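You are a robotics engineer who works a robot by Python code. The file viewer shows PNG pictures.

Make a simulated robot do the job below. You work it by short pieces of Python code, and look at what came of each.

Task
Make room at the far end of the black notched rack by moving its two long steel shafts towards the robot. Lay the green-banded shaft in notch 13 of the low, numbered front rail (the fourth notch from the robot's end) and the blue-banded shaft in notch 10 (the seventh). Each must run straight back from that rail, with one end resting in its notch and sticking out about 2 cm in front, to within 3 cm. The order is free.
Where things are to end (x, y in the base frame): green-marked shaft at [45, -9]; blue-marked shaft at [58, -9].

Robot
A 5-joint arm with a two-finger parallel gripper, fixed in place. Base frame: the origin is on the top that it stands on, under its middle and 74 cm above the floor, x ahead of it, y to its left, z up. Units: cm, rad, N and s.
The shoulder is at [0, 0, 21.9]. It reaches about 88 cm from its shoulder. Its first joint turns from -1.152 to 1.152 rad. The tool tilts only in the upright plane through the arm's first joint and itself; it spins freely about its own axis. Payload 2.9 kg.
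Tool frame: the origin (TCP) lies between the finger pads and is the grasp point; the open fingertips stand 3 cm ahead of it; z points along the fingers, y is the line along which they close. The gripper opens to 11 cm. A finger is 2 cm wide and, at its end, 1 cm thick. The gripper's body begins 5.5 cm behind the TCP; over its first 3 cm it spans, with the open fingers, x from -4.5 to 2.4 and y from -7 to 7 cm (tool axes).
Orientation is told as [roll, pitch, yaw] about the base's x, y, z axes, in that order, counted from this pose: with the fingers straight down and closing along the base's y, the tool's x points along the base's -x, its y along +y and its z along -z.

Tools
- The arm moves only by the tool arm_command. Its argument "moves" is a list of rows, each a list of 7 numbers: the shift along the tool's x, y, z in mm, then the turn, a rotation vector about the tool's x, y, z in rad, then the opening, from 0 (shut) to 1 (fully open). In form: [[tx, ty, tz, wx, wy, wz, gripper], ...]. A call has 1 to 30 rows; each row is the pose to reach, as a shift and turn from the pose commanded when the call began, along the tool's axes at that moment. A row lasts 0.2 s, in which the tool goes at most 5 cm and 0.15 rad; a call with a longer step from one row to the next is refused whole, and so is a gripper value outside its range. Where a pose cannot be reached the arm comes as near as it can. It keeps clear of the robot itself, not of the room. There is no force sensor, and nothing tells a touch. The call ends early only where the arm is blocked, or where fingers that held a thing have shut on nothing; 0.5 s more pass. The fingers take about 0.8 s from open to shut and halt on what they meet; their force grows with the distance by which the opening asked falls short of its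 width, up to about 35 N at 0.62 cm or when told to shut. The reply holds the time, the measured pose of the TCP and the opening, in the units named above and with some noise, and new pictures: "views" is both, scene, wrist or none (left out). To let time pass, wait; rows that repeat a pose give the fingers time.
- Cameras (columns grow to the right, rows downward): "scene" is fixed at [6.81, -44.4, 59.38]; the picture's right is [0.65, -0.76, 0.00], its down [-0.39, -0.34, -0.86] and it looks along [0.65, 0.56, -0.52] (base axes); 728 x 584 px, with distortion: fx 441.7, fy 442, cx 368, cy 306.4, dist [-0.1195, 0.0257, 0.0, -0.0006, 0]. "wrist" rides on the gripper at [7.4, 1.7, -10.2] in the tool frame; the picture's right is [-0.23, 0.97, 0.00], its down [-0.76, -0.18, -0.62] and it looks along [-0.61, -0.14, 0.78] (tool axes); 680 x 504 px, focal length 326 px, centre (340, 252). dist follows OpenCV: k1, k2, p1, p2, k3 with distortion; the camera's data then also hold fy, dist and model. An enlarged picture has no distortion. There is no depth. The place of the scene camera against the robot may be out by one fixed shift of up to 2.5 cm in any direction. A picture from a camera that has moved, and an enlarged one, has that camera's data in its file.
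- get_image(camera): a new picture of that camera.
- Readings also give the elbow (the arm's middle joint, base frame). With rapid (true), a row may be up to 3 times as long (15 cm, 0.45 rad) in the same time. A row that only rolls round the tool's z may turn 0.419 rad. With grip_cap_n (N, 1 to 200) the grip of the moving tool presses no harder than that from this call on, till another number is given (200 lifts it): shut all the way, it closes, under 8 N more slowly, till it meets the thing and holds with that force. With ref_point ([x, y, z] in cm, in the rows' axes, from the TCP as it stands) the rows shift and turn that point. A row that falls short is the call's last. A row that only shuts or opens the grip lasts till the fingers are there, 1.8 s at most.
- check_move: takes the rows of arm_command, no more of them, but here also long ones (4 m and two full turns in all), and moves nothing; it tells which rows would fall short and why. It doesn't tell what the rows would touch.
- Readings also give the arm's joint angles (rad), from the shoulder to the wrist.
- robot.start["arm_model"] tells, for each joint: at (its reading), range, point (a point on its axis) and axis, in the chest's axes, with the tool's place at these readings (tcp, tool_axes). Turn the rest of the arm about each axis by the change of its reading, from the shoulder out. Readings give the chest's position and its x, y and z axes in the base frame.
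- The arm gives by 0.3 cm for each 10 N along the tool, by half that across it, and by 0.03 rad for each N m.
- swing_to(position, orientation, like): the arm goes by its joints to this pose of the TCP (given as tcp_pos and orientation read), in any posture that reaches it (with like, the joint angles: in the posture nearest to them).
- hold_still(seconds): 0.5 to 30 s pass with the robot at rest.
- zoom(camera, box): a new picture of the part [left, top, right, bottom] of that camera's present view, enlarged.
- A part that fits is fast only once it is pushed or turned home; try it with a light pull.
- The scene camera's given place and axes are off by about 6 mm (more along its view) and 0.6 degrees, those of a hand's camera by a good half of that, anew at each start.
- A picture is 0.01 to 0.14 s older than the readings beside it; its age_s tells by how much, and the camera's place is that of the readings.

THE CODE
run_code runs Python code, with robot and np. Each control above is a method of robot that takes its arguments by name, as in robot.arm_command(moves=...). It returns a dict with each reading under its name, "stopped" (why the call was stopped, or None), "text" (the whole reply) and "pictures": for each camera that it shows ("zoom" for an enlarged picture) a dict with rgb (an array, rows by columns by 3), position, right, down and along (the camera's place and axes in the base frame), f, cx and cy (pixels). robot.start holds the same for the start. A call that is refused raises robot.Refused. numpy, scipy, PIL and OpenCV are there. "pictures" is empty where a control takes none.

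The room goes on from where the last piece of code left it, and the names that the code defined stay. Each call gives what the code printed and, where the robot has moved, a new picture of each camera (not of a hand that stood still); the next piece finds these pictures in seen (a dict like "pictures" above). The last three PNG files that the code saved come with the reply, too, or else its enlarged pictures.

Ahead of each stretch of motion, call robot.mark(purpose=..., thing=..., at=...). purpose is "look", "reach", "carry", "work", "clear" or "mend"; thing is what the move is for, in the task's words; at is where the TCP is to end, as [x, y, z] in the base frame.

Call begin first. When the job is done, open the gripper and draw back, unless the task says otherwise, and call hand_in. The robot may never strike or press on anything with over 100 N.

Request:
begin()

```text
The code runs in /workdir/runs/start0.
clock: 0.0
tcp_pos: [36.67, -5.47, 43.91]
orientation: [0.0, 0.0, -0.001]
grip_width: 10.99
joint angles: [0.152, 0.03, 0.0, 1.382, 0.0, 1.73, -0.152]
elbow: [4.07, -0.78, 55.89]
chest position: [0.02, -0.06, 22.02]
chest axes: [[1.0, 0.0, 0.0], [0.0, 1.0, 0.0], [0.0, 0.0, 1.0]]
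at 0 s; pictures: scene, wrist
```

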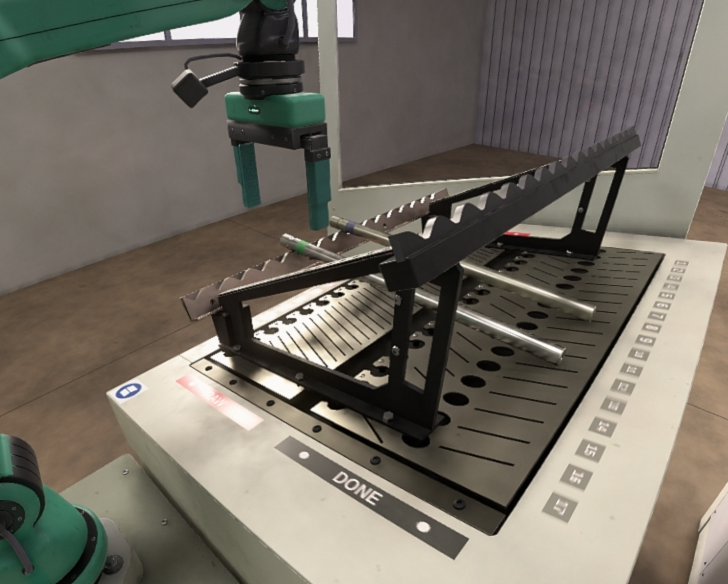

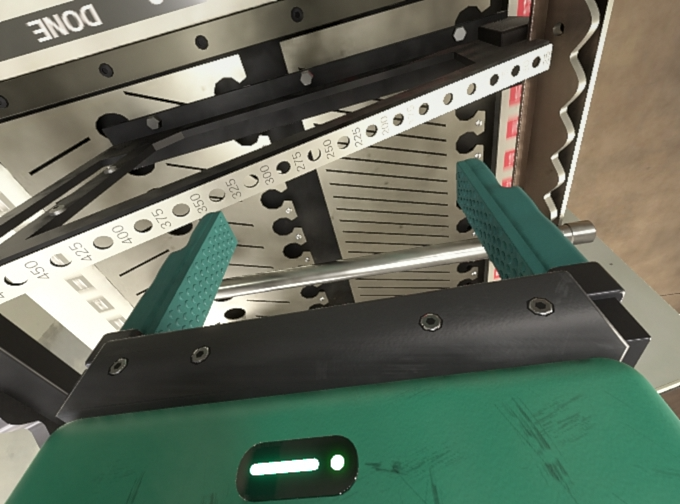

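```python
s=robot.start
for k,v in s.items():
    if k not in('pictures','text'): print(k,v)
for c,p in s['pictures'].items():
    print(c,{k:v for k,v in p.items() if k!='rgb'})
z1=robot.zoom(camera='scene',box=[160,150,480,390])
z2=robot.zoom(camera='scene',box=[400,200,720,440])
z3=robot.zoom(camera='scene',box=[260,170,420,290])
print({k:v for k,v in z1['pictures']['zoom'].items() if k!='rgb'},z1['pictures']['zoom']['rgb'].shape)
```

```text
stopped None
clock 0.0
tcp_pos [36.67, -5.47, 43.91]
orientation [0.0, 0.0, -0.001]
grip_width 10.99
joint angles [0.152, 0.03, 0.0, 1.382, 0.0, 1.73, -0.152]
elbow [4.07, -0.78, 55.89]
chest position [0.02, -0.06, 22.02]
chest axes [[1.0, 0.0, 0.0], [0.0, 1.0, 0.0], [0.0, 0.0, 1.0]]
arm_model {'at': [0.15167, 0.03019, 0.0, 1.38178, 0.0, 1.72962, -0.15149], 'range': [[-1.11701, 1.11701], [-1.46608, 2.05949], [0.0, 0.0], [0.03491, 2.56563], [0.0, 0.0], [-1.8675, 2.16421], [-3.00197, 3.00197]], 'point': [[0.0, 0.0, -11.9], [0.0, 0.0, 0.0], [0.3, -0.05, 10.2], [3.89, -0.59, 33.9], [14.05, -2.15, 38.49], [36.62, -5.59, 42.15], [36.62, -5.59, 35.55]], 'axis': [[0.0, 0.0, -1.0], [0.151, 0.9885, 0.0], [0.0, 0.0, 0.0], [0.151, 0.9885, 0.0], [0.0, 0.0, 0.0], [0.151, 0.9885, 0.0], [0.0, 0.0, -1.0]], 'slides': [False, False, False, False, False, False, False], 'tcp': [36.62, -5.59, 22.05], 'tool_axes': [[-1.0, 0.0001, 0.0], [0.0001, 1.0, 0.0], [0.0, 0.0, -1.0]]}
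scene {'position': array([  6.81, -44.4 ,  59.38]), 'right': array([ 0.6532, -0.7572,  0.    ]), 'down': array([-0.3921, -0.3383, -0.8555]), 'along': array([ 0.6477,  0.5588, -0.5178]), 'f': 441.7, 'cx': 368.0, 'cy': 306.4, 'fy': 442.0, 'dist': array([-0.1195,  0.0257,  0.    , -0.0006,  0.    ]), 'model': 'radial', 'age_s': 0.046}
wrist {'position': array([29.23, -3.84, 54.13]), 'right': array([ 2.283e-01,  9.736e-01, -2.000e-04]), 'down': array([ 0.7604, -0.1782,  0.6245]), 'along': array([ 0.608 , -0.1427, -0.7809]), 'f': 325.8, 'cx': 340.0, 'cy': 252.0, 'age_s': 0.032}
{'position': array([  6.81, -44.4 ,  59.38]), 'right': array([ 0.6532, -0.7572,  0.    ]), 'down': array([-0.3921, -0.3383, -0.8555]), 'along': array([ 0.6477,  0.5588, -0.5178]), 'f': 970.4, 'cx': 476.1, 'cy': 374.8, 'age_s': 0.046} (581, 728, 3)
at 0 s; pictures: 002_zoom.png, 003_zoom.png, 004_zoom.png
```

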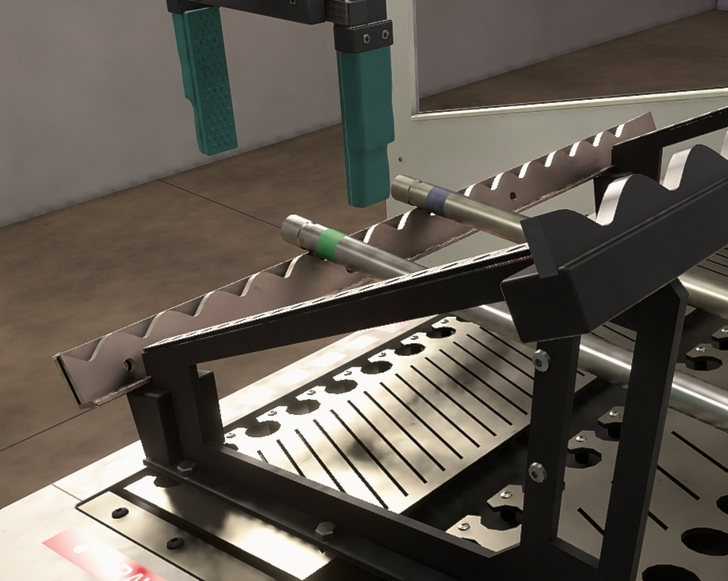

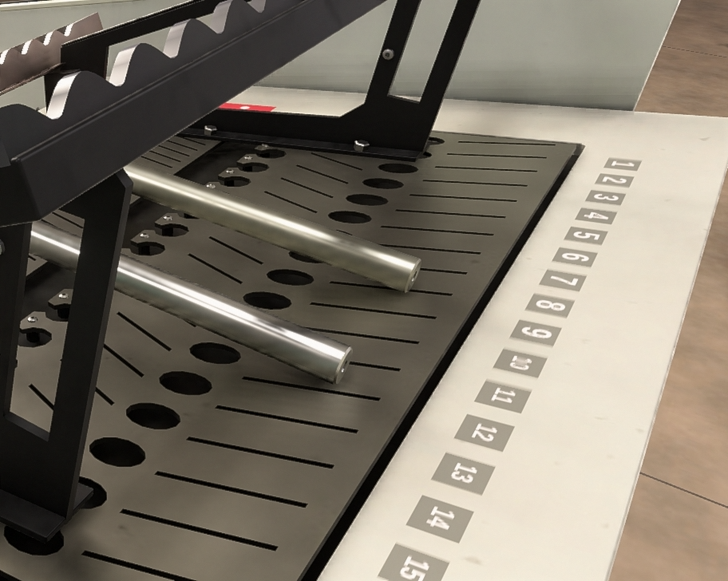

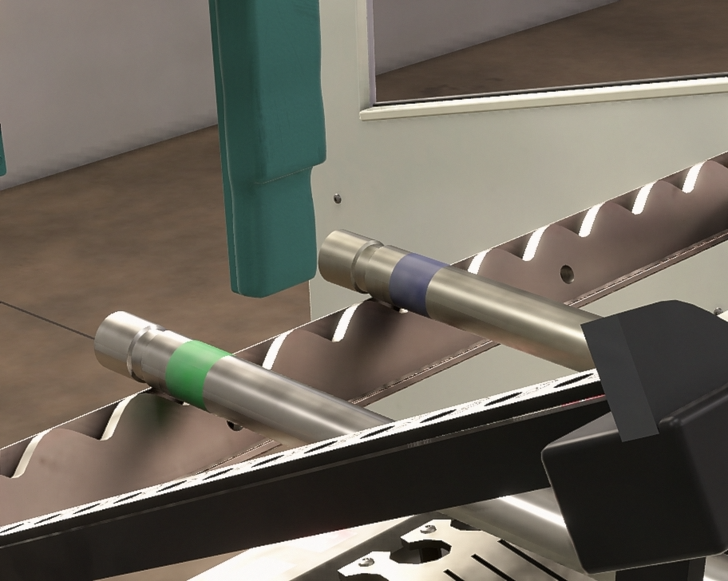

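```python
w1=robot.zoom(camera='wrist',box=[440,0,680,260])
w2=robot.zoom(camera='wrist',box=[0,0,680,340])
w3=robot.zoom(camera='wrist',box=[500,170,640,290])
for z in (z1,z2,z3,w1,w2,w3):
    p=z['pictures']['zoom'];print({k:v for k,v in p.items() if k!='rgb'},p['rgb'].shape)
```

```text
{'position': array([  6.81, -44.4 ,  59.38]), 'right': array([ 0.6532, -0.7572,  0.    ]), 'down': array([-0.3921, -0.3383, -0.8555]), 'along': array([ 0.6477,  0.5588, -0.5178]), 'f': 970.4, 'cx': 476.1, 'cy': 374.8, 'age_s': 0.046} (581, 728, 3)
{'position': array([  6.81, -44.4 ,  59.38]), 'right': array([ 0.6532, -0.7572,  0.    ]), 'down': array([-0.3921, -0.3383, -0.8555]), 'along': array([ 0.6477,  0.5588, -0.5178]), 'f': 910.6, 'cx': -66.2, 'cy': 259.3, 'age_s': 0.046} (581, 728, 3)
{'position': array([  6.81, -44.4 ,  59.38]), 'right': array([ 0.6532, -0.7572,  0.    ]), 'down': array([-0.3921, -0.3383, -0.8555]), 'along': array([ 0.6477,  0.5588, -0.5178]), 'f': 1977.1, 'cx': 491.9, 'cy': 637.8, 'age_s': 0.046} (581, 728, 3)
{'position': array([29.23, -3.84, 54.13]), 'right': array([ 2.283e-01,  9.736e-01, -2.000e-04]), 'down': array([ 0.7604, -0.1782,  0.6245]), 'along': array([ 0.608 , -0.1427, -0.7809]), 'f': 631.5, 'cx': 20.9, 'cy': 488.5, 'age_s': 0.032} (504, 680, 3)
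{'position': array([29.23, -3.84, 54.13]), 'right': array([ 2.283e-01,  9.736e-01, -2.000e-04]), 'down': array([ 0.7604, -0.1782,  0.6245]), 'along': array([ 0.608 , -0.1427, -0.7809]), 'f': 325.8, 'cx': 340.0, 'cy': 252.0, 'age_s': 0.032} (504, 680, 3)
{'position': array([29.23, -3.84, 54.13]), 'right': array([ 2.283e-01,  9.736e-01, -2.000e-04]), 'down': array([ 0.7604, -0.1782,  0.6245]), 'along': array([ 0.608 , -0.1427, -0.7809]), 'f': 1368.3, 'cx': -626.0, 'cy': 344.4, 'age_s': 0.032} (504, 680, 3)
at 0 s; pictures: 005_zoom.png, 006_zoom.png, 007_zoom.png
```

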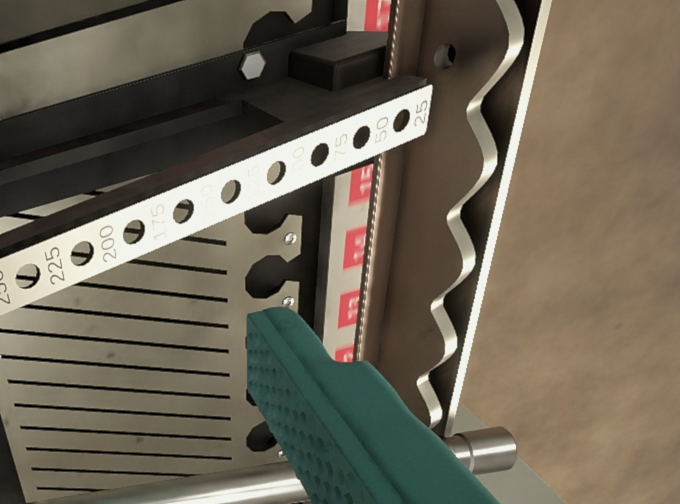

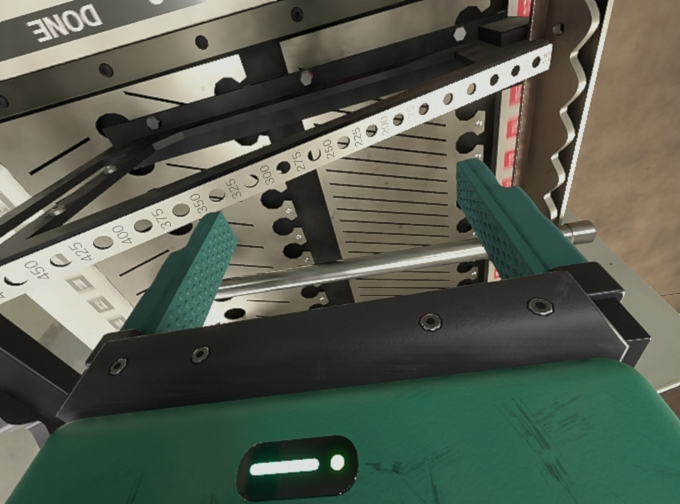

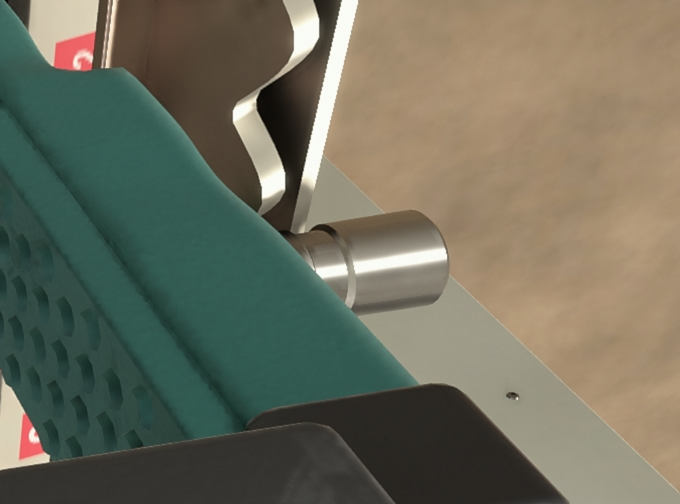

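```python
import cv2
from PIL import Image, ImageDraw
def Z(z): return z['pictures']['zoom']
def ray(p,u,v):
    if 'dist' in p and p.get('dist') is not None:
        K=np.array([[p['f'],0,p['cx']],[0,p.get('fy',p['f']),p['cy']],[0,0,1]])
        x,y=cv2.undistortPoints(np.array([[[u,v]]],float),K,np.array(p['dist'],float))[0,0]
    else:
        x=(u-p['cx'])/p['f'];y=(v-p['cy'])/p['f']
    d=x*np.array(p['right'])+y*np.array(p['down'])+np.array(p['along'])
    return np.array(p['position'],float),d/np.linalg.norm(d)
def proj(p,P):
    d=np.array(P,float)-p['position'];x=d@p['right']/(d@p['along']);y=d@p['down']/(d@p['along'])
    if 'dist' in p and p.get('dist') is not None:
        k1,k2,p1,p2,k3=p['dist'];r=x*x+y*y;g=1+k1*r+k2*r*r+k3*r**3
        x,y=x*g+2*p1*x*y+p2*(r+2*x*x),y*g+p1*(r+2*y*y)+2*p2*x*y
    return np.array([p['cx']+p['f']*x,p['cy']+p.get('fy',p['f'])*y])
def tri(*rs):
    A=np.zeros((3,3));b=np.zeros(3)
    for o,d in rs:
        M=np.eye(3)-np.outer(d,d);A+=M;b+=M@o
    P=np.linalg.solve(A,b)
    return P.round(2),[round(float(np.linalg.norm(np.cross(P-o,d))),2) for o,d in rs]
def hit(r,ax,val):
    o,d=r;return (o+d*(val-o[ax])/d[ax]).round(2)
T=np.array([36.67,-5.47,43.91])
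for dx in(-1,1):
  for dy in(-6.5,-5.5,5.5,6.5):
    print(dx,dy,proj(Z(z1),T+[dx,dy,-3]).round(),proj(Z(z3),T+[dx,dy,-3]).round(),proj(Z(w2),T+[dx,dy,-3]).round())
print('green end',tri(ray(Z(z3),107,338),ray(Z(w3),432,256)))
print('rail hole',tri(ray(Z(z1),130,365),ray(Z(w1),445,55)))
print('side corner',tri(ray(Z(z1),145,349),ray(Z(w1),433,85)))
S=s['pictures']['scene'];W=s['pictures']['wrist']
print('bolt1',tri(ray(Z(z1),185,466),ray(Z(w1),253,66)))
print('bolt2',tri(ray(Z(z1),325,528),ray(W,307,77)))
print('bolt3',tri(ray(S,388,415),ray(W,153,123)))
print('screw',tri(ray(S,317,429),ray(W,202,42)))
print('screw',tri(ray(S,375,460),ray(W,107,70)))
```

```text
-1 -6.5 [357. 239.] [249. 361.] [204. 212.]
-1 -5.5 [343. 234.] [220. 350.] [223. 207.]
-1 5.5 [206. 182.] [-59. 245.] [465. 156.]
-1 6.5 [195. 178.] [-81. 237.] [489. 150.]
1 -6.5 [387. 227.] [309. 336.] [223. 244.]
1 -5.5 [372. 222.] [281. 326.] [241. 241.]
1 5.5 [235. 173.] [  2. 226.] [465. 197.]
1 6.5 [225. 169.] [-21. 218.] [487. 192.]
green end (array([52.3 , 15.38, 28.7 ]), [0.25, 0.25])
rail hole (array([34.89, 11.29, 25.29]), [0.06, 0.06])
side corner (array([35.58, 10.28, 26.63]), [0.03, 0.03])
bolt1 (array([34.49,  5.83, 19.52]), [0.04, 0.04])
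bolt2 (array([34.61, -8.21, 21.55]), [0.25, 0.25])
bolt3 (array([ 34.78, -22.78,  23.68]), [0.38, 0.38])
screw (array([ 30.01, -16.31,  20.94]), [0.22, 0.22])
screw (array([ 30.06, -24.93,  22.22]), [0.32, 0.32])
at 0 s; pictures: none, as the robot has not moved
```

```python
a1=robot.zoom(camera='scene',box=[215,115,355,235])
a2=robot.zoom(camera='scene',box=[170,260,310,380])
a3=robot.zoom(camera='scene',box=[280,350,480,530])
```

```text
at 0 s; pictures: 008_zoom.png, 009_zoom.png, 010_zoom.png
```

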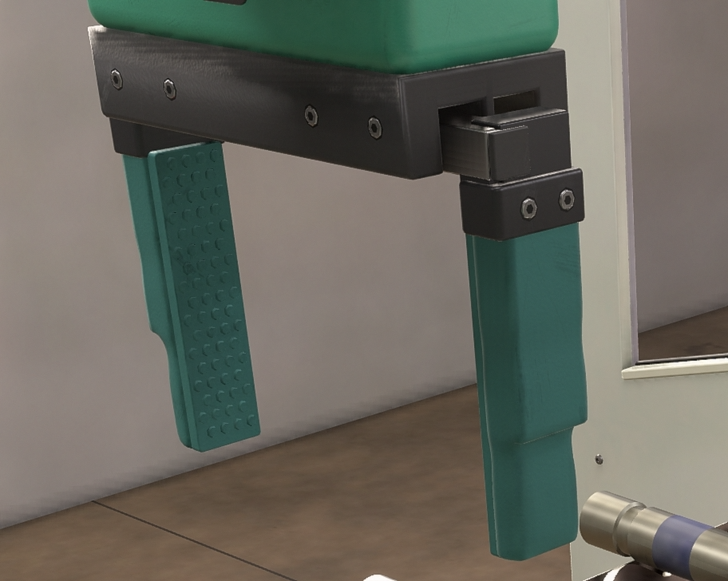

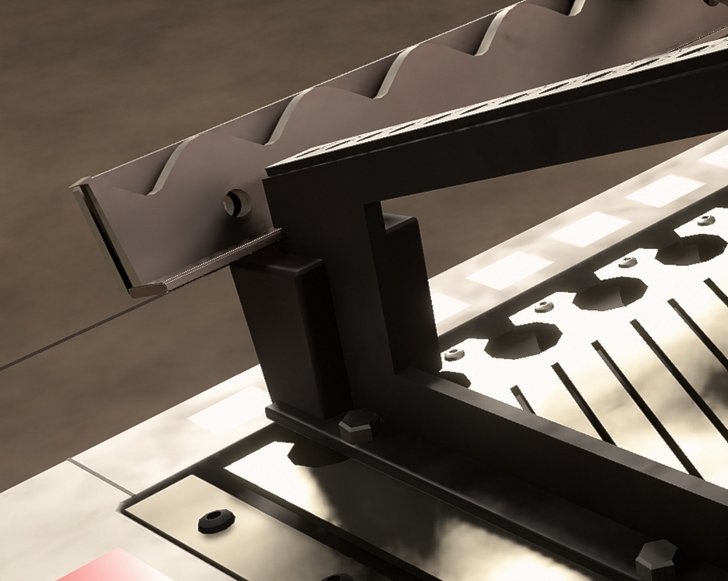

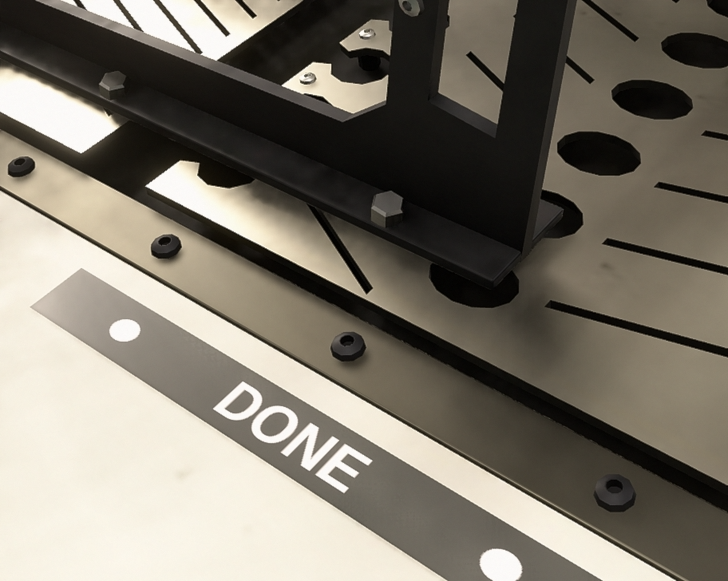

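```python
b1=robot.zoom(camera='wrist',box=[0,0,240,180])
b2=robot.zoom(camera='wrist',box=[180,0,420,180])
b3=robot.zoom(camera='wrist',box=[420,0,620,150])
```

```text
at 0 s; pictures: 011_zoom.png, 012_zoom.png, 013_zoom.png
```

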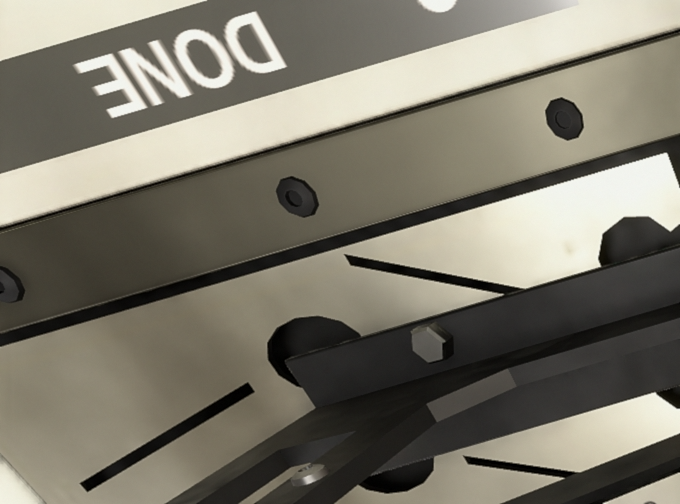

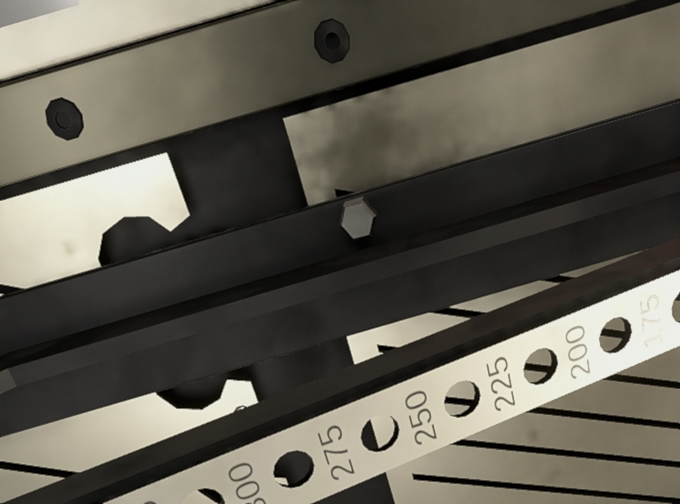

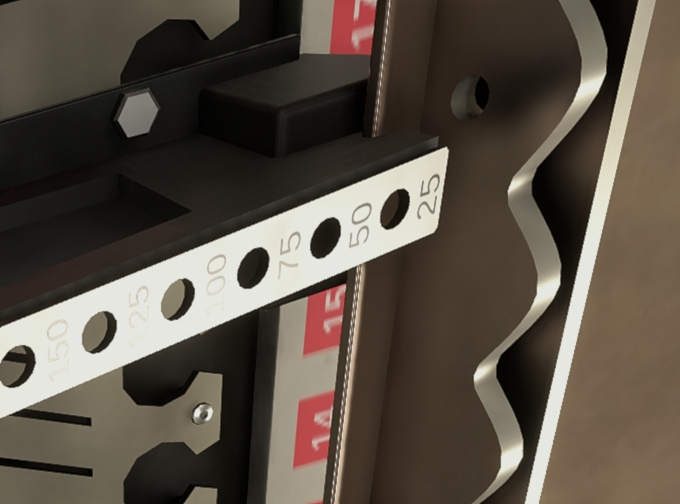

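```python
c1=robot.zoom(camera='wrist',box=[120,190,300,340])
c2=robot.zoom(camera='wrist',box=[430,140,610,290])
c3=robot.zoom(camera='scene',box=[490,280,620,380])
```

```text
at 0 s; pictures: 014_zoom.png, 015_zoom.png, 016_zoom.png
```

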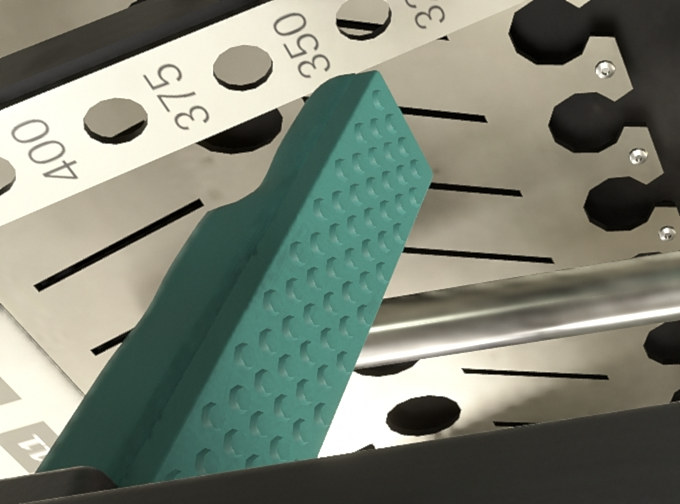

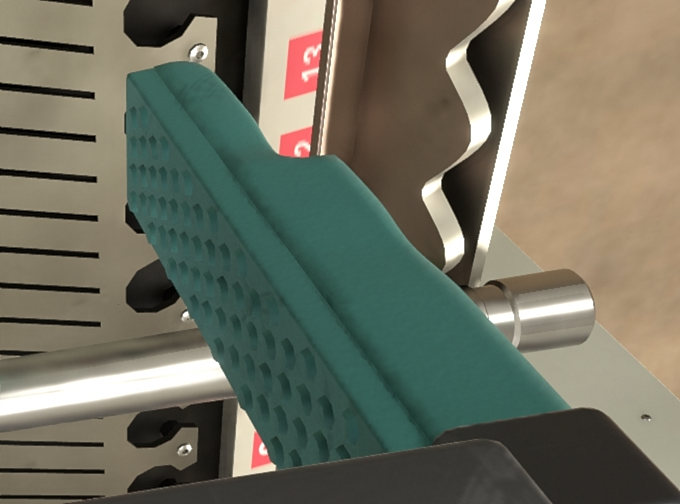

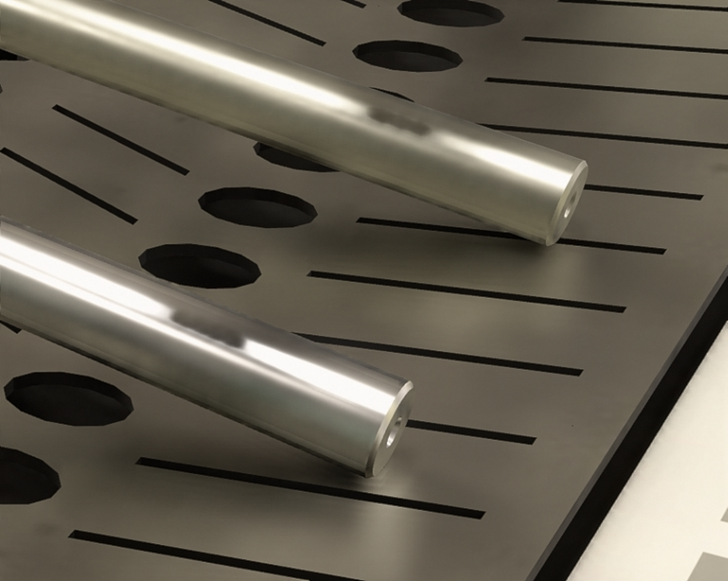

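```python
from scipy.optimize import least_squares
from scipy.spatial.transform import Rotation as Rot
def corr(p,kind,x):
    q=dict(p);R=np.stack([p['right'],p['down'],p['along']],1)
    if kind=='s': q['position']=p['position']+x[0:3];R=R@Rot.from_rotvec(x[3:6]).as_matrix()
    else: q['position']=p['position']+R@x[6:9];R=R@Rot.from_rotvec(x[9:12]).as_matrix()
    q['right'],q['down'],q['along']=R.T
    return q
obs={
'g1':[('s',Z(a1),117,78),('w',W,541,306)],'g2':[('s',Z(a1),170,89),('w',W,431,322)],
'g3':[('s',Z(a1),311,116),('w',W,200,354)],'g4':[('s',Z(a1),375,127),('w',W,118,366)],
'f1':[('s',Z(a1),200,452),('w',Z(c2),127,74)],'f2':[('s',Z(a1),260,435),('w',Z(c2),127,200)],
'f3':[('s',Z(a1),490,553),('w',Z(c1),378,71)],'f4':[('w',Z(c1),433,178)],
'bolt1':[('s',Z(a2),357,420),('w',Z(b3),138,112)],'bolt2':[('s',Z(a3),111,79),('w',Z(b2),357,220)],
'bolt3':[('s',Z(a3),387,201),('w',Z(b1),427,345)],
'sA':[('s',Z(a3),20,162),('w',Z(b2),332,41)],'sB':[('s',Z(a3),165,241),('w',Z(b1),563,119)],
'sC':[('s',Z(a3),347,340),('w',Z(b1),294,198)],'sD':[('s',Z(a3),615,486),('w',Z(b1),1,287)],
'pc':[('s',Z(a3),146,186),('w',Z(b1),667,153)],'sl1':[('s',Z(a3),369,291),('w',Z(b1),347,259)],
'sl2':[('s',Z(a3),549,304),('w',Z(b1),252,387)],'ruler':[('s',Z(a2),266,167),('w',Z(b3),448,148)],
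'foot':[('s',Z(a2),266,406),('w',Z(b3),298,35)],
'D1':[('s',Z(a3),236,382),('w',Z(b1),286,68)],'D2':[('s',Z(a3),213,413),('w',Z(b1),257,12)],
}
known={'f1':T+[-1,5.5,-3],'f2':T+[1,5.5,-3],'f3':T+[-1,-5.5,-3],'f4':T+[1,-5.5,-3]}
def BA(level=[]):
    names=list(obs)
    P0=[known[n] if n in known else tri(*[ray(p,u,v) for k,p,u,v in obs[n]])[0] for n in names]
    def res(x):
        r=list(x[0:3]/1.5)+list(x[3:6]/0.008)+list(x[6:9]/0.3)+list(x[9:12]/0.005)
        P=dict(zip(names,x[12:].reshape(-1,3)))
        for n in names:
            for k,p,u,v in obs[n]:
                sig=max(0.7,p['f']/1000)
                r+=list((proj(corr(p,k,x),P[n])-[u,v])/sig)
            if n in known: r+=list((P[n]-known[n])/0.1)
        for g in level:
            m=np.mean([P[n][2] for n in g]);r+=[(P[n][2]-m)/0.05 for n in g]
        return np.array(r)
    o=least_squares(res,np.r_[np.zeros(12),np.ravel(P0)],loss='soft_l1')
    C=np.linalg.inv(o.jac.T@o.jac)
    print('cost',o.cost,'\n',o.x[:12].round(3),'\n',np.sqrt(np.diag(C))[:12].round(3))
    P=dict(zip(names,o.x[12:].reshape(-1,3)))
    for n in names: print(n,P[n].round(2),[ (proj(corr(p,k,o.x),P[n])-[u,v]).round(1).tolist() for k,p,u,v in obs[n]])
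    return o.x[:12],P
X,P=BA()
```

```text
cost 8.491712408185155 
 [ 6.000e-03  4.380e-01 -1.721e+00  2.000e-03 -3.000e-03  4.000e-03
  2.360e-01 -1.180e-01 -3.160e-01 -0.000e+00 -0.000e+00 -1.000e-03] 
 [0.398 0.451 0.29  0.006 0.004 0.004 0.09  0.086 0.142 0.004 0.004 0.004]
g1 [34.38 -0.91 50.14] [[-1.1, 1.2], [-0.0, 0.1]]
g2 [34.39 -2.96 50.13] [[-0.1, 0.2], [-0.0, 0.0]]
g3 [34.34 -7.95 50.12] [[0.2, -0.4], [0.0, -0.1]]
g4 [34.34 -9.99 50.13] [[0.1, -0.2], [0.0, -0.0]]
f1 [3.573e+01 3.000e-02 4.091e+01] [[0.2, -0.4], [-0.0, -0.1]]
f2 [3.763e+01 1.000e-02 4.089e+01] [[0.5, -0.2], [0.1, 0.0]]
f3 [ 35.69 -10.95  40.92] [[0.7, -0.5], [-0.0, -0.2]]
f4 [ 37.65 -10.99  40.91] [[0.0, 0.0]]
bolt1 [34.51  6.6  17.86] [[0.5, -0.1], [0.0, -0.1]]
bolt2 [34.44 -8.1  20.48] [[1.5, -0.4], [0.1, -0.4]]
bolt3 [ 34.37 -22.83  23.03] [[-0.3, 0.2], [-0.0, 0.1]]
sA [29.69 -7.62 18.88] [[-0.4, 0.1], [-0.0, 0.1]]
sB [ 29.64 -16.3   20.38] [[-1.1, 0.3], [-0.1, 0.3]]
sC [ 29.6  -25.    21.91] [[-0.6, 0.3], [-0.1, 0.3]]
sD [ 29.63 -34.66  23.49] [[-0.3, 0.2], [-0.0, 0.2]]
pc [ 31.25 -13.56  20.17] [[-0.4, 0.2], [-0.0, 0.2]]
sl1 [ 31.51 -24.37  22.09] [[-0.1, 0.1], [-0.0, 0.1]]
sl2 [ 34.27 -29.58  22.94] [[-0.2, 0.2], [-0.0, 0.1]]
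ruler [35.77 11.55 24.8 ] [[-0.5, 0.1], [-0.0, 0.1]]
foot [33.9  11.29 16.52] [[-0.3, 0.0], [-0.0, 0.1]]
D1 [ 26.56 -23.27  21.4 ] [[6.8, -0.6], [0.2, -0.7]]
D2 [ 25.21 -23.3   21.25] [[0.5, -0.2], [0.1, -0.2]]
at 0 s; pictures: none, as the robot has not moved
```

```python
np.set_printoptions(suppress=True,precision=3)
def rs(z,u,v): return ray(corr(Z(z) if 'pictures' in z else z,'s',X),u,v)
def rw(z,u,v): return ray(corr(Z(z) if 'pictures' in z else z,'w',X),u,v)
def plate(r,h=0):
    n=np.array([0,np.sin(np.radians(10)),np.cos(np.radians(10))]);o,d=r
    return (o+d*((P['sl1']-o)@n+h)/(d@n)).round(2)
print('green rear bottom',plate(rs(c3,370,477)),'centre',plate(rs(c3,395,430),1.25))
print('blue rear bottom',plate(rs(c3,549,245)),'centre',plate(rs(c3,571,203),1.25))
print('green end',tri(rs(z3,107,338),rw(w3,432,256)))
print('notch15',tri(rs(a2,270,143),rw(b3,508,195)))
print('notch14',tri(rs(a2,381,98),rw(b3,474,378)))
print('notch13',tri(rs(a2,483,55),rw(c2,446,63)))
print('notch12',tri(rs(a2,578,15),rw(c2,422,193)))
print('notch16',hit(rs(a2,153,194),1,12.8))
d1=robot.zoom(camera='scene',box=[265,205,375,290])
d2=robot.zoom(camera='scene',box=[340,170,470,270])
d3=robot.zoom(camera='scene',box=[360,110,660,350])
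```

```text
green rear bottom [ 53.64 -34.27  23.83] centre [ 53.91 -34.45  25.13]
blue rear bottom [ 66.56 -34.3   23.84] centre [ 66.77 -34.47  25.14]
green end (array([53.79, 17.51, 26.46]), [0.09, 0.09])
notch15 (array([37.09, 13.27, 24.53]), [0.08, 0.08])
notch14 (array([41.35, 13.23, 24.51]), [0.04, 0.04])
notch13 (array([45.66, 13.21, 24.53]), [0.03, 0.03])
notch12 (array([49.94, 13.16, 24.55]), [0.0, 0.0])
notch16 [32.53 12.8  24.77]
at 0 s; pictures: 017_zoom.png, 018_zoom.png, 019_zoom.png
```

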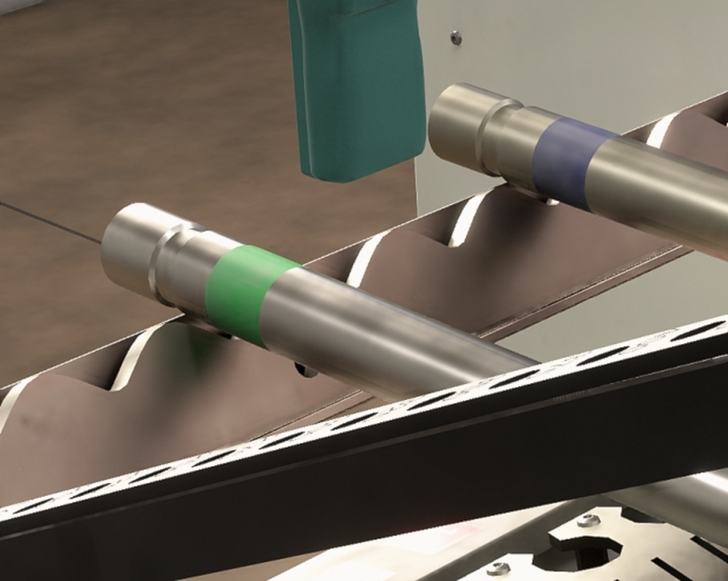

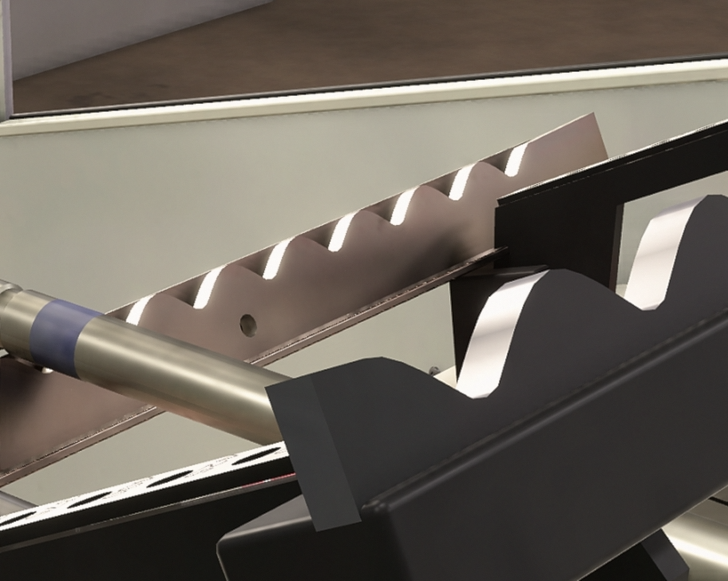

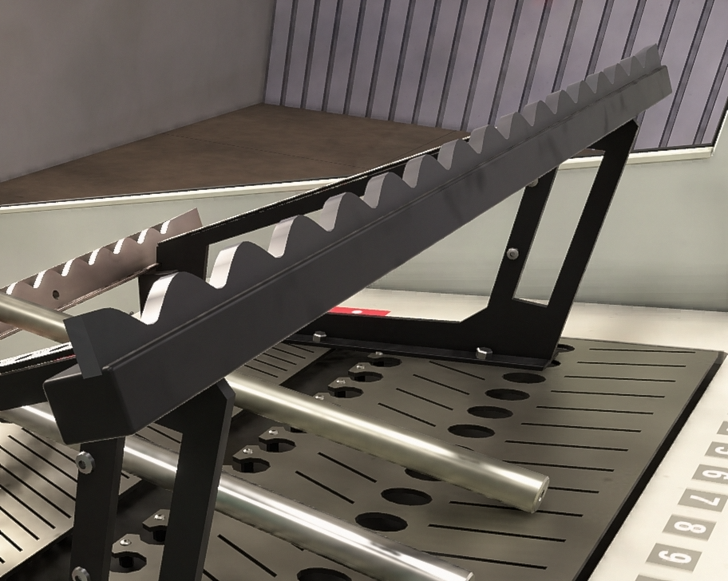

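```python
def overlay(z,kind,cyls,name=None,pts=[]):
    p0=Z(z) if 'pictures' in z else z
    p=corr(p0,kind,X);im=Image.fromarray(np.array(p0['rgb']).astype('uint8'));d=ImageDraw.Draw(im)
    for A,B,r in cyls:
        A=np.array(A,float);B=np.array(B,float);a=(B-A)/np.linalg.norm(B-A)
        e1=np.cross(a,[0,0,1]);e1/=np.linalg.norm(e1);e2=np.cross(a,e1)
        for C in(A,B):
            if (C-p['position'])@p['along']>1:
                d.line([tuple(proj(p,C+r*(np.cos(t)*e1+np.sin(t)*e2))) for t in np.linspace(0,6.283,40)],fill=(255,0,0))
        v=p['position']-A;v-=a*(v@a);D=np.linalg.norm(v);v/=D;n=np.cross(a,v)
        for sg in(-1,1):
            off=r*(v*r/D+sg*n*np.sqrt(1-(r/D)**2))
            q=[A+(B-A)*t+off for t in np.linspace(0,1,30)]
            q=[tuple(proj(p,k)) for k in q if (k-p['position'])@p['along']>1]
            d.line(q,fill=(255,0,0))
    for q in pts:
        u,v=proj(p,q);d.ellipse([u-2,v-2,u+2,v+2],outline=(0,255,255))
    if name: im.save(name)
    return im
G=([53.9,-34.45,25.13],[53.85,17.5,26.46],1.25);B=([66.77,-34.47,25.14],[66.72,17.5,26.46],1.25)
overlay(d1,'s',[G,B],'o1.png',[[45.3+4.29*i,13.2,24.5] for i in range(-3,8)]);overlay(c3,'s',[G,B],'o2.png')
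im=Image.new('RGB',(1360,504));im.paste(overlay(c1,'w',[G,B]),(0,0));im.paste(overlay(c2,'w',[G,B]),(680,0));im.save('o3.png')
h=[hit(rw(b3,395,209),0,36.75),hit(rw(b3,99,331),0,36.75),hit(rw(b2,380,432),0,36.75),hit(rw(c1,115,121),0,36.75)]
print(h,[np.linalg.norm(h[i+1]-h[i]) for i in range(3)])
print('ruler far corner',hit(rw(b3,437,232),2,24.8))
print('tooth top',tri(rs(a2,322,86),rw(b3,538,280)), 'front plate', hit(rw(b3,590,250),1,14.5),hit(rs(a2,250,113),1,14.5),hit(rw(b3,590,250),1,15),hit(rs(a2,250,113),1,15))
```

```text
[array([36.75, 10.48, 24.94]), array([36.75,  2.74, 28.7 ]), array([36.75, -7.11, 33.58]), array([ 36.75, -17.12,  38.61])] [np.float64(8.604952062620686), np.float64(10.992583863678275), np.float64(11.202722883299401)]
ruler far corner [37.52 11.59 24.8 ]
tooth top (array([39.07, 13.47, 25.74]), [0.24, 0.24]) front plate [38.39 14.5  25.94] [37.16 14.5  25.18] [38.65 15.   25.15] [37.42 15.   24.91]
at 0 s; pictures: o1.png, o2.png, o3.png
```

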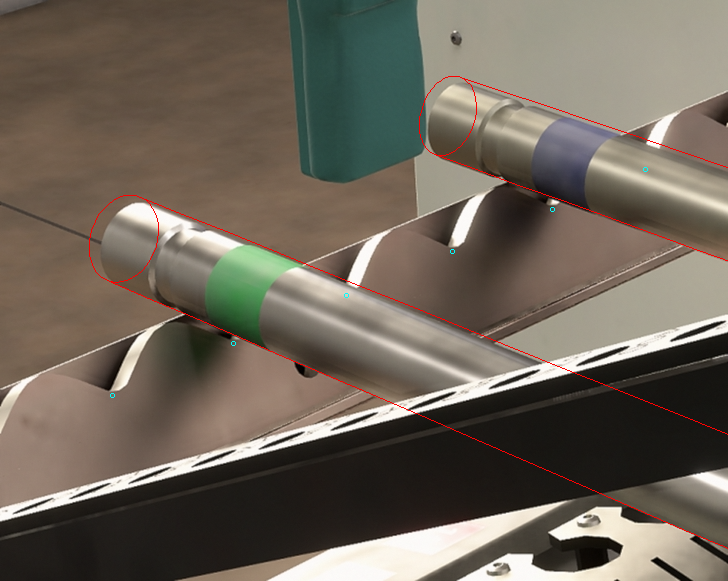

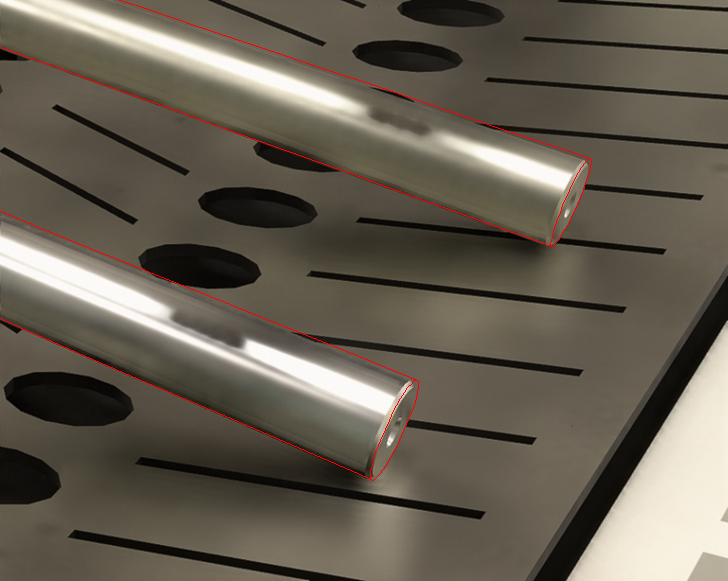

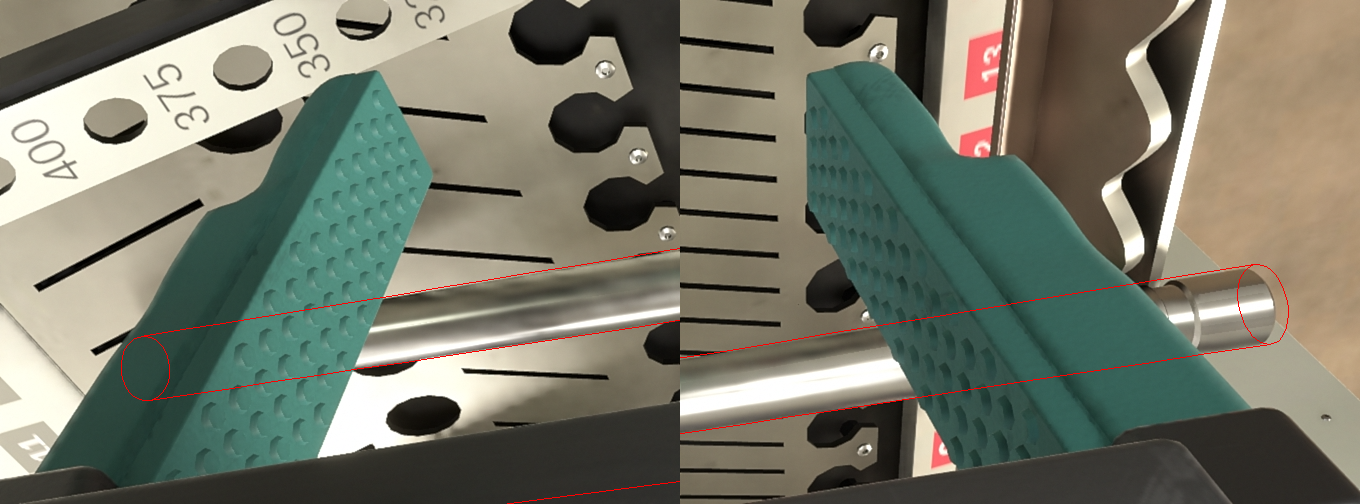

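```python
R0=np.array([[-1,0,0],[0,1,0],[0,0,-1.]])
def Rz(a): return Rot.from_rotvec([0,0,a]).as_matrix()
cmd={'p':np.array([36.64,-5.56,43.94]),'R':R0.copy(),'g':1.0}
def rows_of(poses):
    return [[*(cmd['R'].T@(np.array(p)-cmd['p'])*10),*Rot.from_matrix(cmd['R'].T@R).as_rotvec(),float(g)] for p,R,g in poses]
def go(poses,**kw):
    rows=[[float(v) for v in r] for r in rows_of(poses)]
    r=robot.arm_command(moves=rows,**kw)
    cmd.update(p=np.array(poses[-1][0],float),R=poses[-1][1],g=poses[-1][2])
    print({k:r[k] for k in('stopped','clock','tcp_pos','orientation','grip_width','joint angles','elbow')})
    return r
def chk(poses):
    print(robot.check_move(moves=[[float(v) for v in r] for r in rows_of(poses)])['text'])
def ease(n,ramp=0.25):
    t=(np.arange(n)+.5)/n;v=np.minimum(1,np.minimum(t,1-t)/ramp);return np.cumsum(v)/v.sum()
def bez(c,t):
    c=np.array(c,float)
    while len(c)>1: c=c[:-1]*(1-t)+c[1:]*t
    return c[0]
RG=Rz(np.pi/2)@R0
pre=np.array([53.88,-8.7,32.0])
poses=[(bez([cmd['p'],[46,-7.3,44],[53.88,-8.7,42],pre],t),Rz(np.pi/2*t)@R0,1-0.42*t) for t in ease(14,0.2)]
chk(poses)
robot.mark(purpose='reach',thing='green-banded shaft',at=[53.9,-8.7,25.8])
r=go(poses)
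```

```text
every row is in reach
{'stopped': None, 'clock': 3.4, 'tcp_pos': [53.84, -8.8, 32.15], 'orientation': [0.0, 0.0, 1.571], 'grip_width': 6.41, 'joint angles': [0.161, 0.559, 0.0, 1.011, 0.0, 1.571, -1.731], 'elbow': [20.47, -3.39, 48.98]}
at 3 s; pictures: scene, wrist
```

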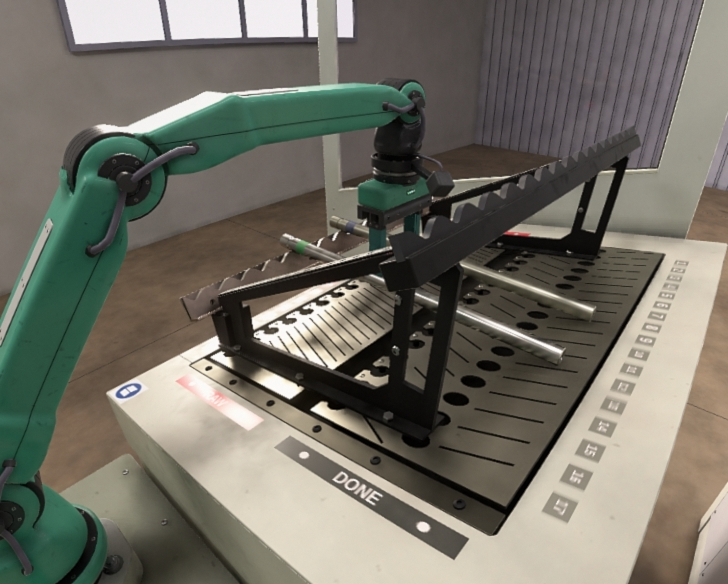

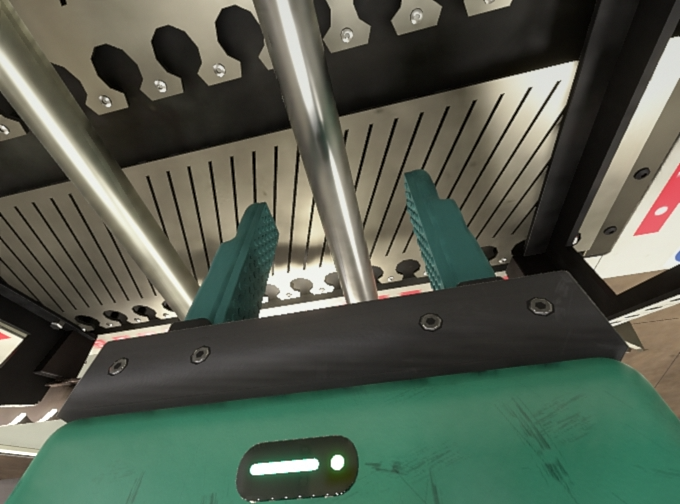

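```python
G=([53.9,-34.45,25.08],[53.88,17.1,26.43],1.19);B=([66.77,-34.45,25.08],[66.77,17.1,26.43],1.19)
W2=seen['wrist']
overlay(W2,'w',[G,B],'o1.png',[P['pc'],P['sA'],P['bolt1'],P['bolt2'],[53.89,-8.7,25.75]]).resize((1360,1008)).save('o1.png')
e1=robot.zoom(camera='scene',box=[330,170,480,320])
Tn=np.array(r['tcp_pos'])
overlay(e1,'s',[G,B],'o2.png',[Tn+Rz(np.pi/2)@(P[k]-T) for k in('g1','g2','g3','g4')])
```

```text
at 3 s; pictures: o1.png, o2.png
```

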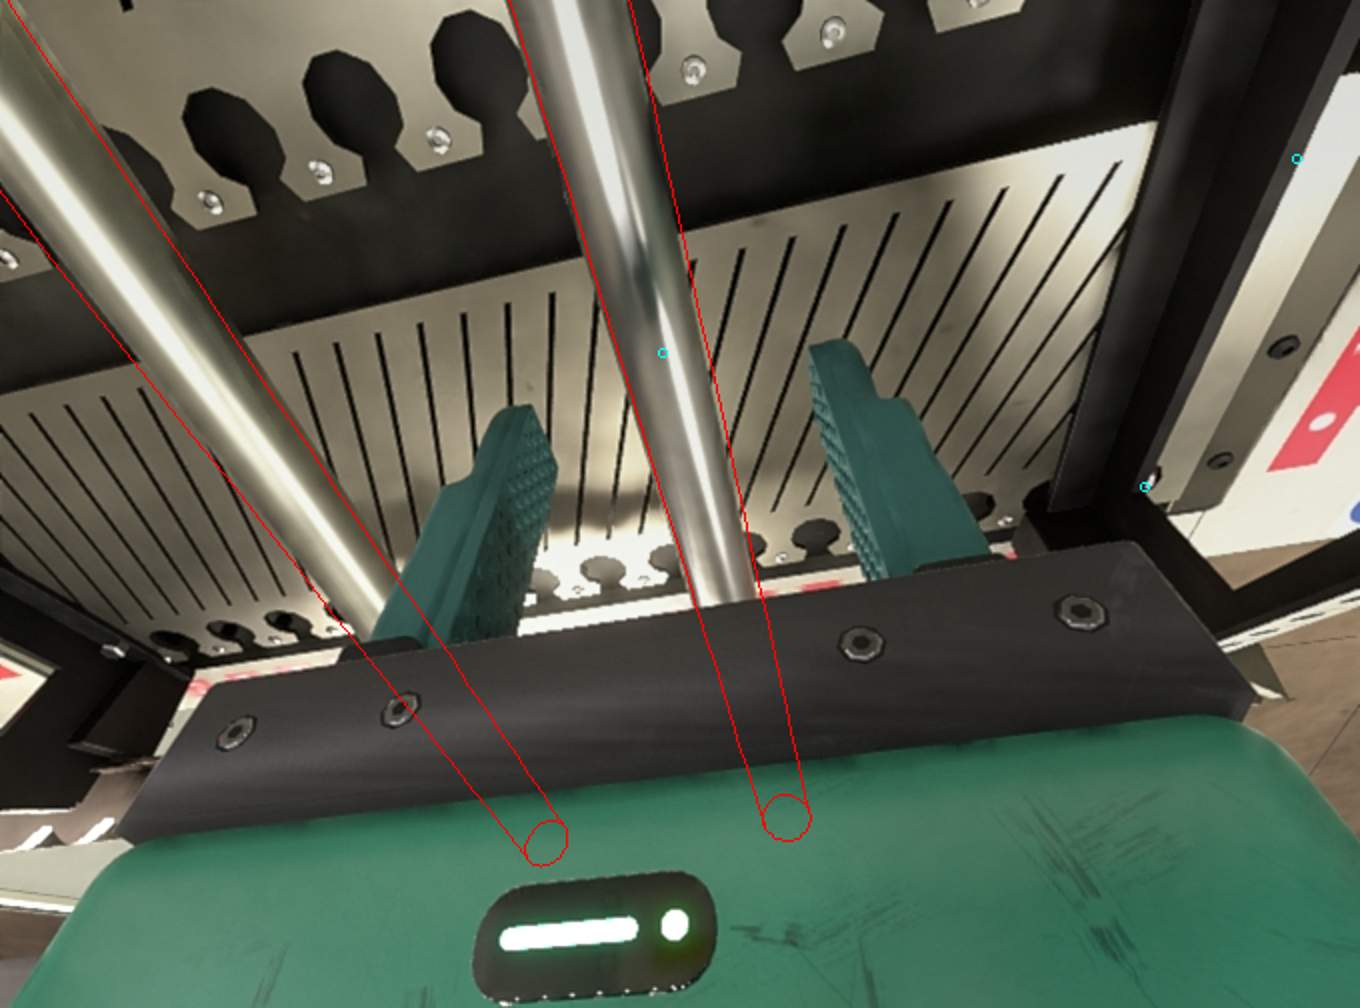

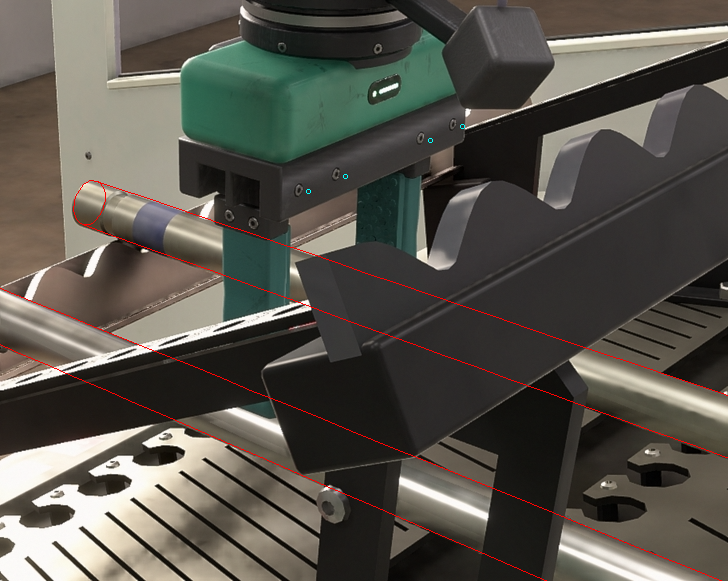

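```python
gp=np.array([53.94,-8.85,25.7]);p0=cmd['p'].copy()
poses=[(p0+(gp-p0)*t,RG,0.58-0.13*t) for t in ease(5,0.3)]+[(gp,RG,0.0)]
robot.mark(purpose='reach',thing='green-banded shaft',at=gp.tolist())
r=go(poses)
def ends(cyls):
    f1=robot.zoom(camera='scene',box=[225,195,375,310]);f2=robot.zoom(camera='scene',box=[470,270,630,410])
    overlay(f1,'s',cyls,'o1.png');overlay(f2,'s',cyls,'o2.png');return f1,f2
f1,f2=ends([G,B])
```

```text
{'stopped': None, 'clock': 5.4, 'tcp_pos': [54.03, -8.89, 25.87], 'orientation': [0.0, 0.001, 1.568], 'grip_width': 2.49, 'joint angles': [0.164, 0.567, 0.0, 1.182, 0.0, 1.393, -1.731], 'elbow': [20.34, -3.24, 48.91]}
at 5 s; pictures: scene, wrist, o1.png, o2.png
```

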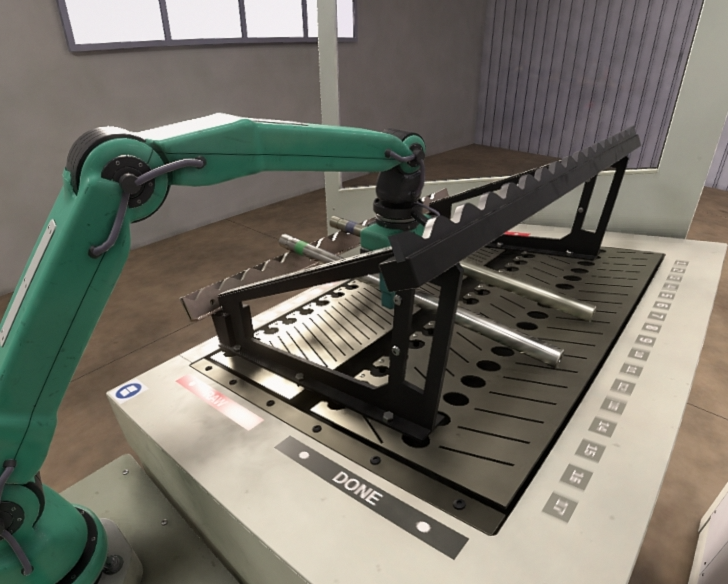

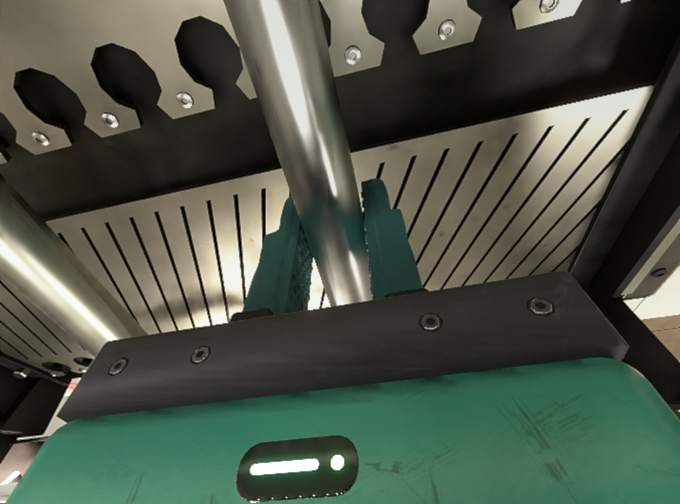

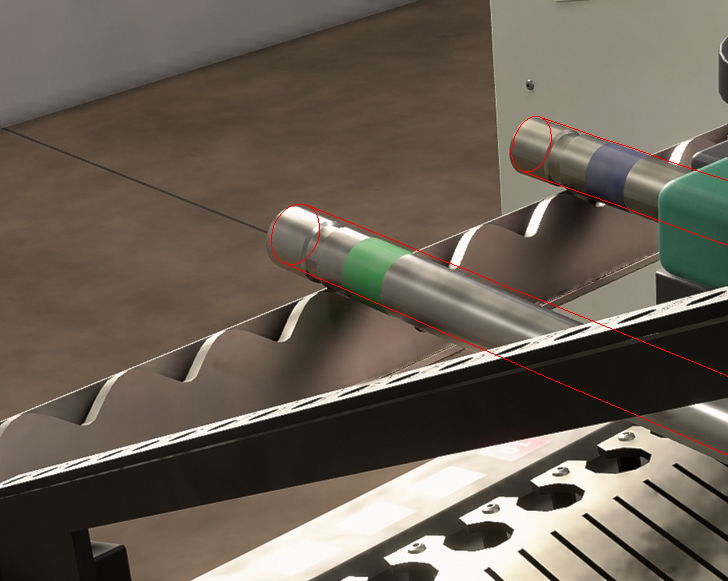

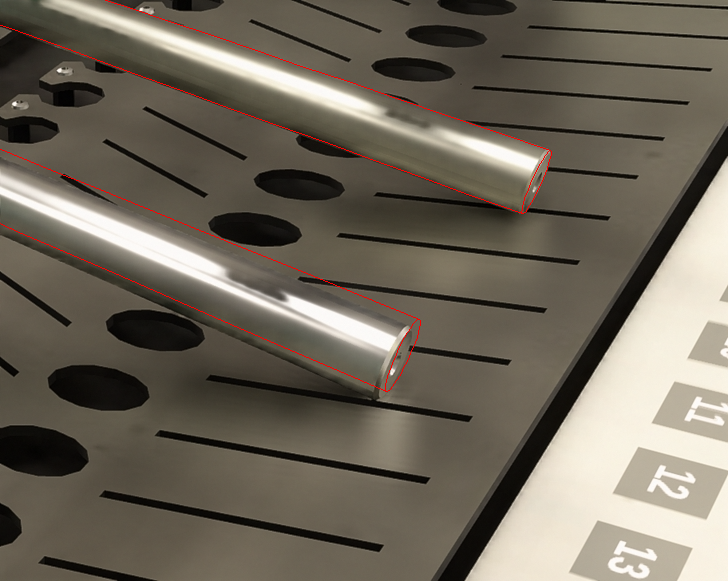

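```python
robot.mark(purpose='carry',thing='green-banded shaft',at=[45.5,-8.85,25.7])
p0=cmd['p'].copy()
poses=[(p0+np.array([0,0,3.4])*t,RG,0) for t in ease(5,0.4)]
r=go(poses)
def sh(C,d): return (np.array(C[0])+d,np.array(C[1])+d,C[2])
dG=np.array(r['tcp_pos'])-[54.03,-8.89,25.87]
f1,f2=ends([sh(G,dG),B])
```

```text
{'stopped': 'stopped in row 5: the held thing left the tool; the commanded pose is now the measured one', 'clock': 8.0, 'tcp_pos': [53.95, -8.92, 29.56], 'orientation': [-0.002, 0.0, 1.573], 'grip_width': 0.0, 'joint angles': [0.164, 0.559, 0.0, 1.084, 0.0, 1.499, -1.735], 'elbow': [20.16, -3.4, 49.03]}
at 8 s; pictures: scene, wrist, o1.png, o2.png
```

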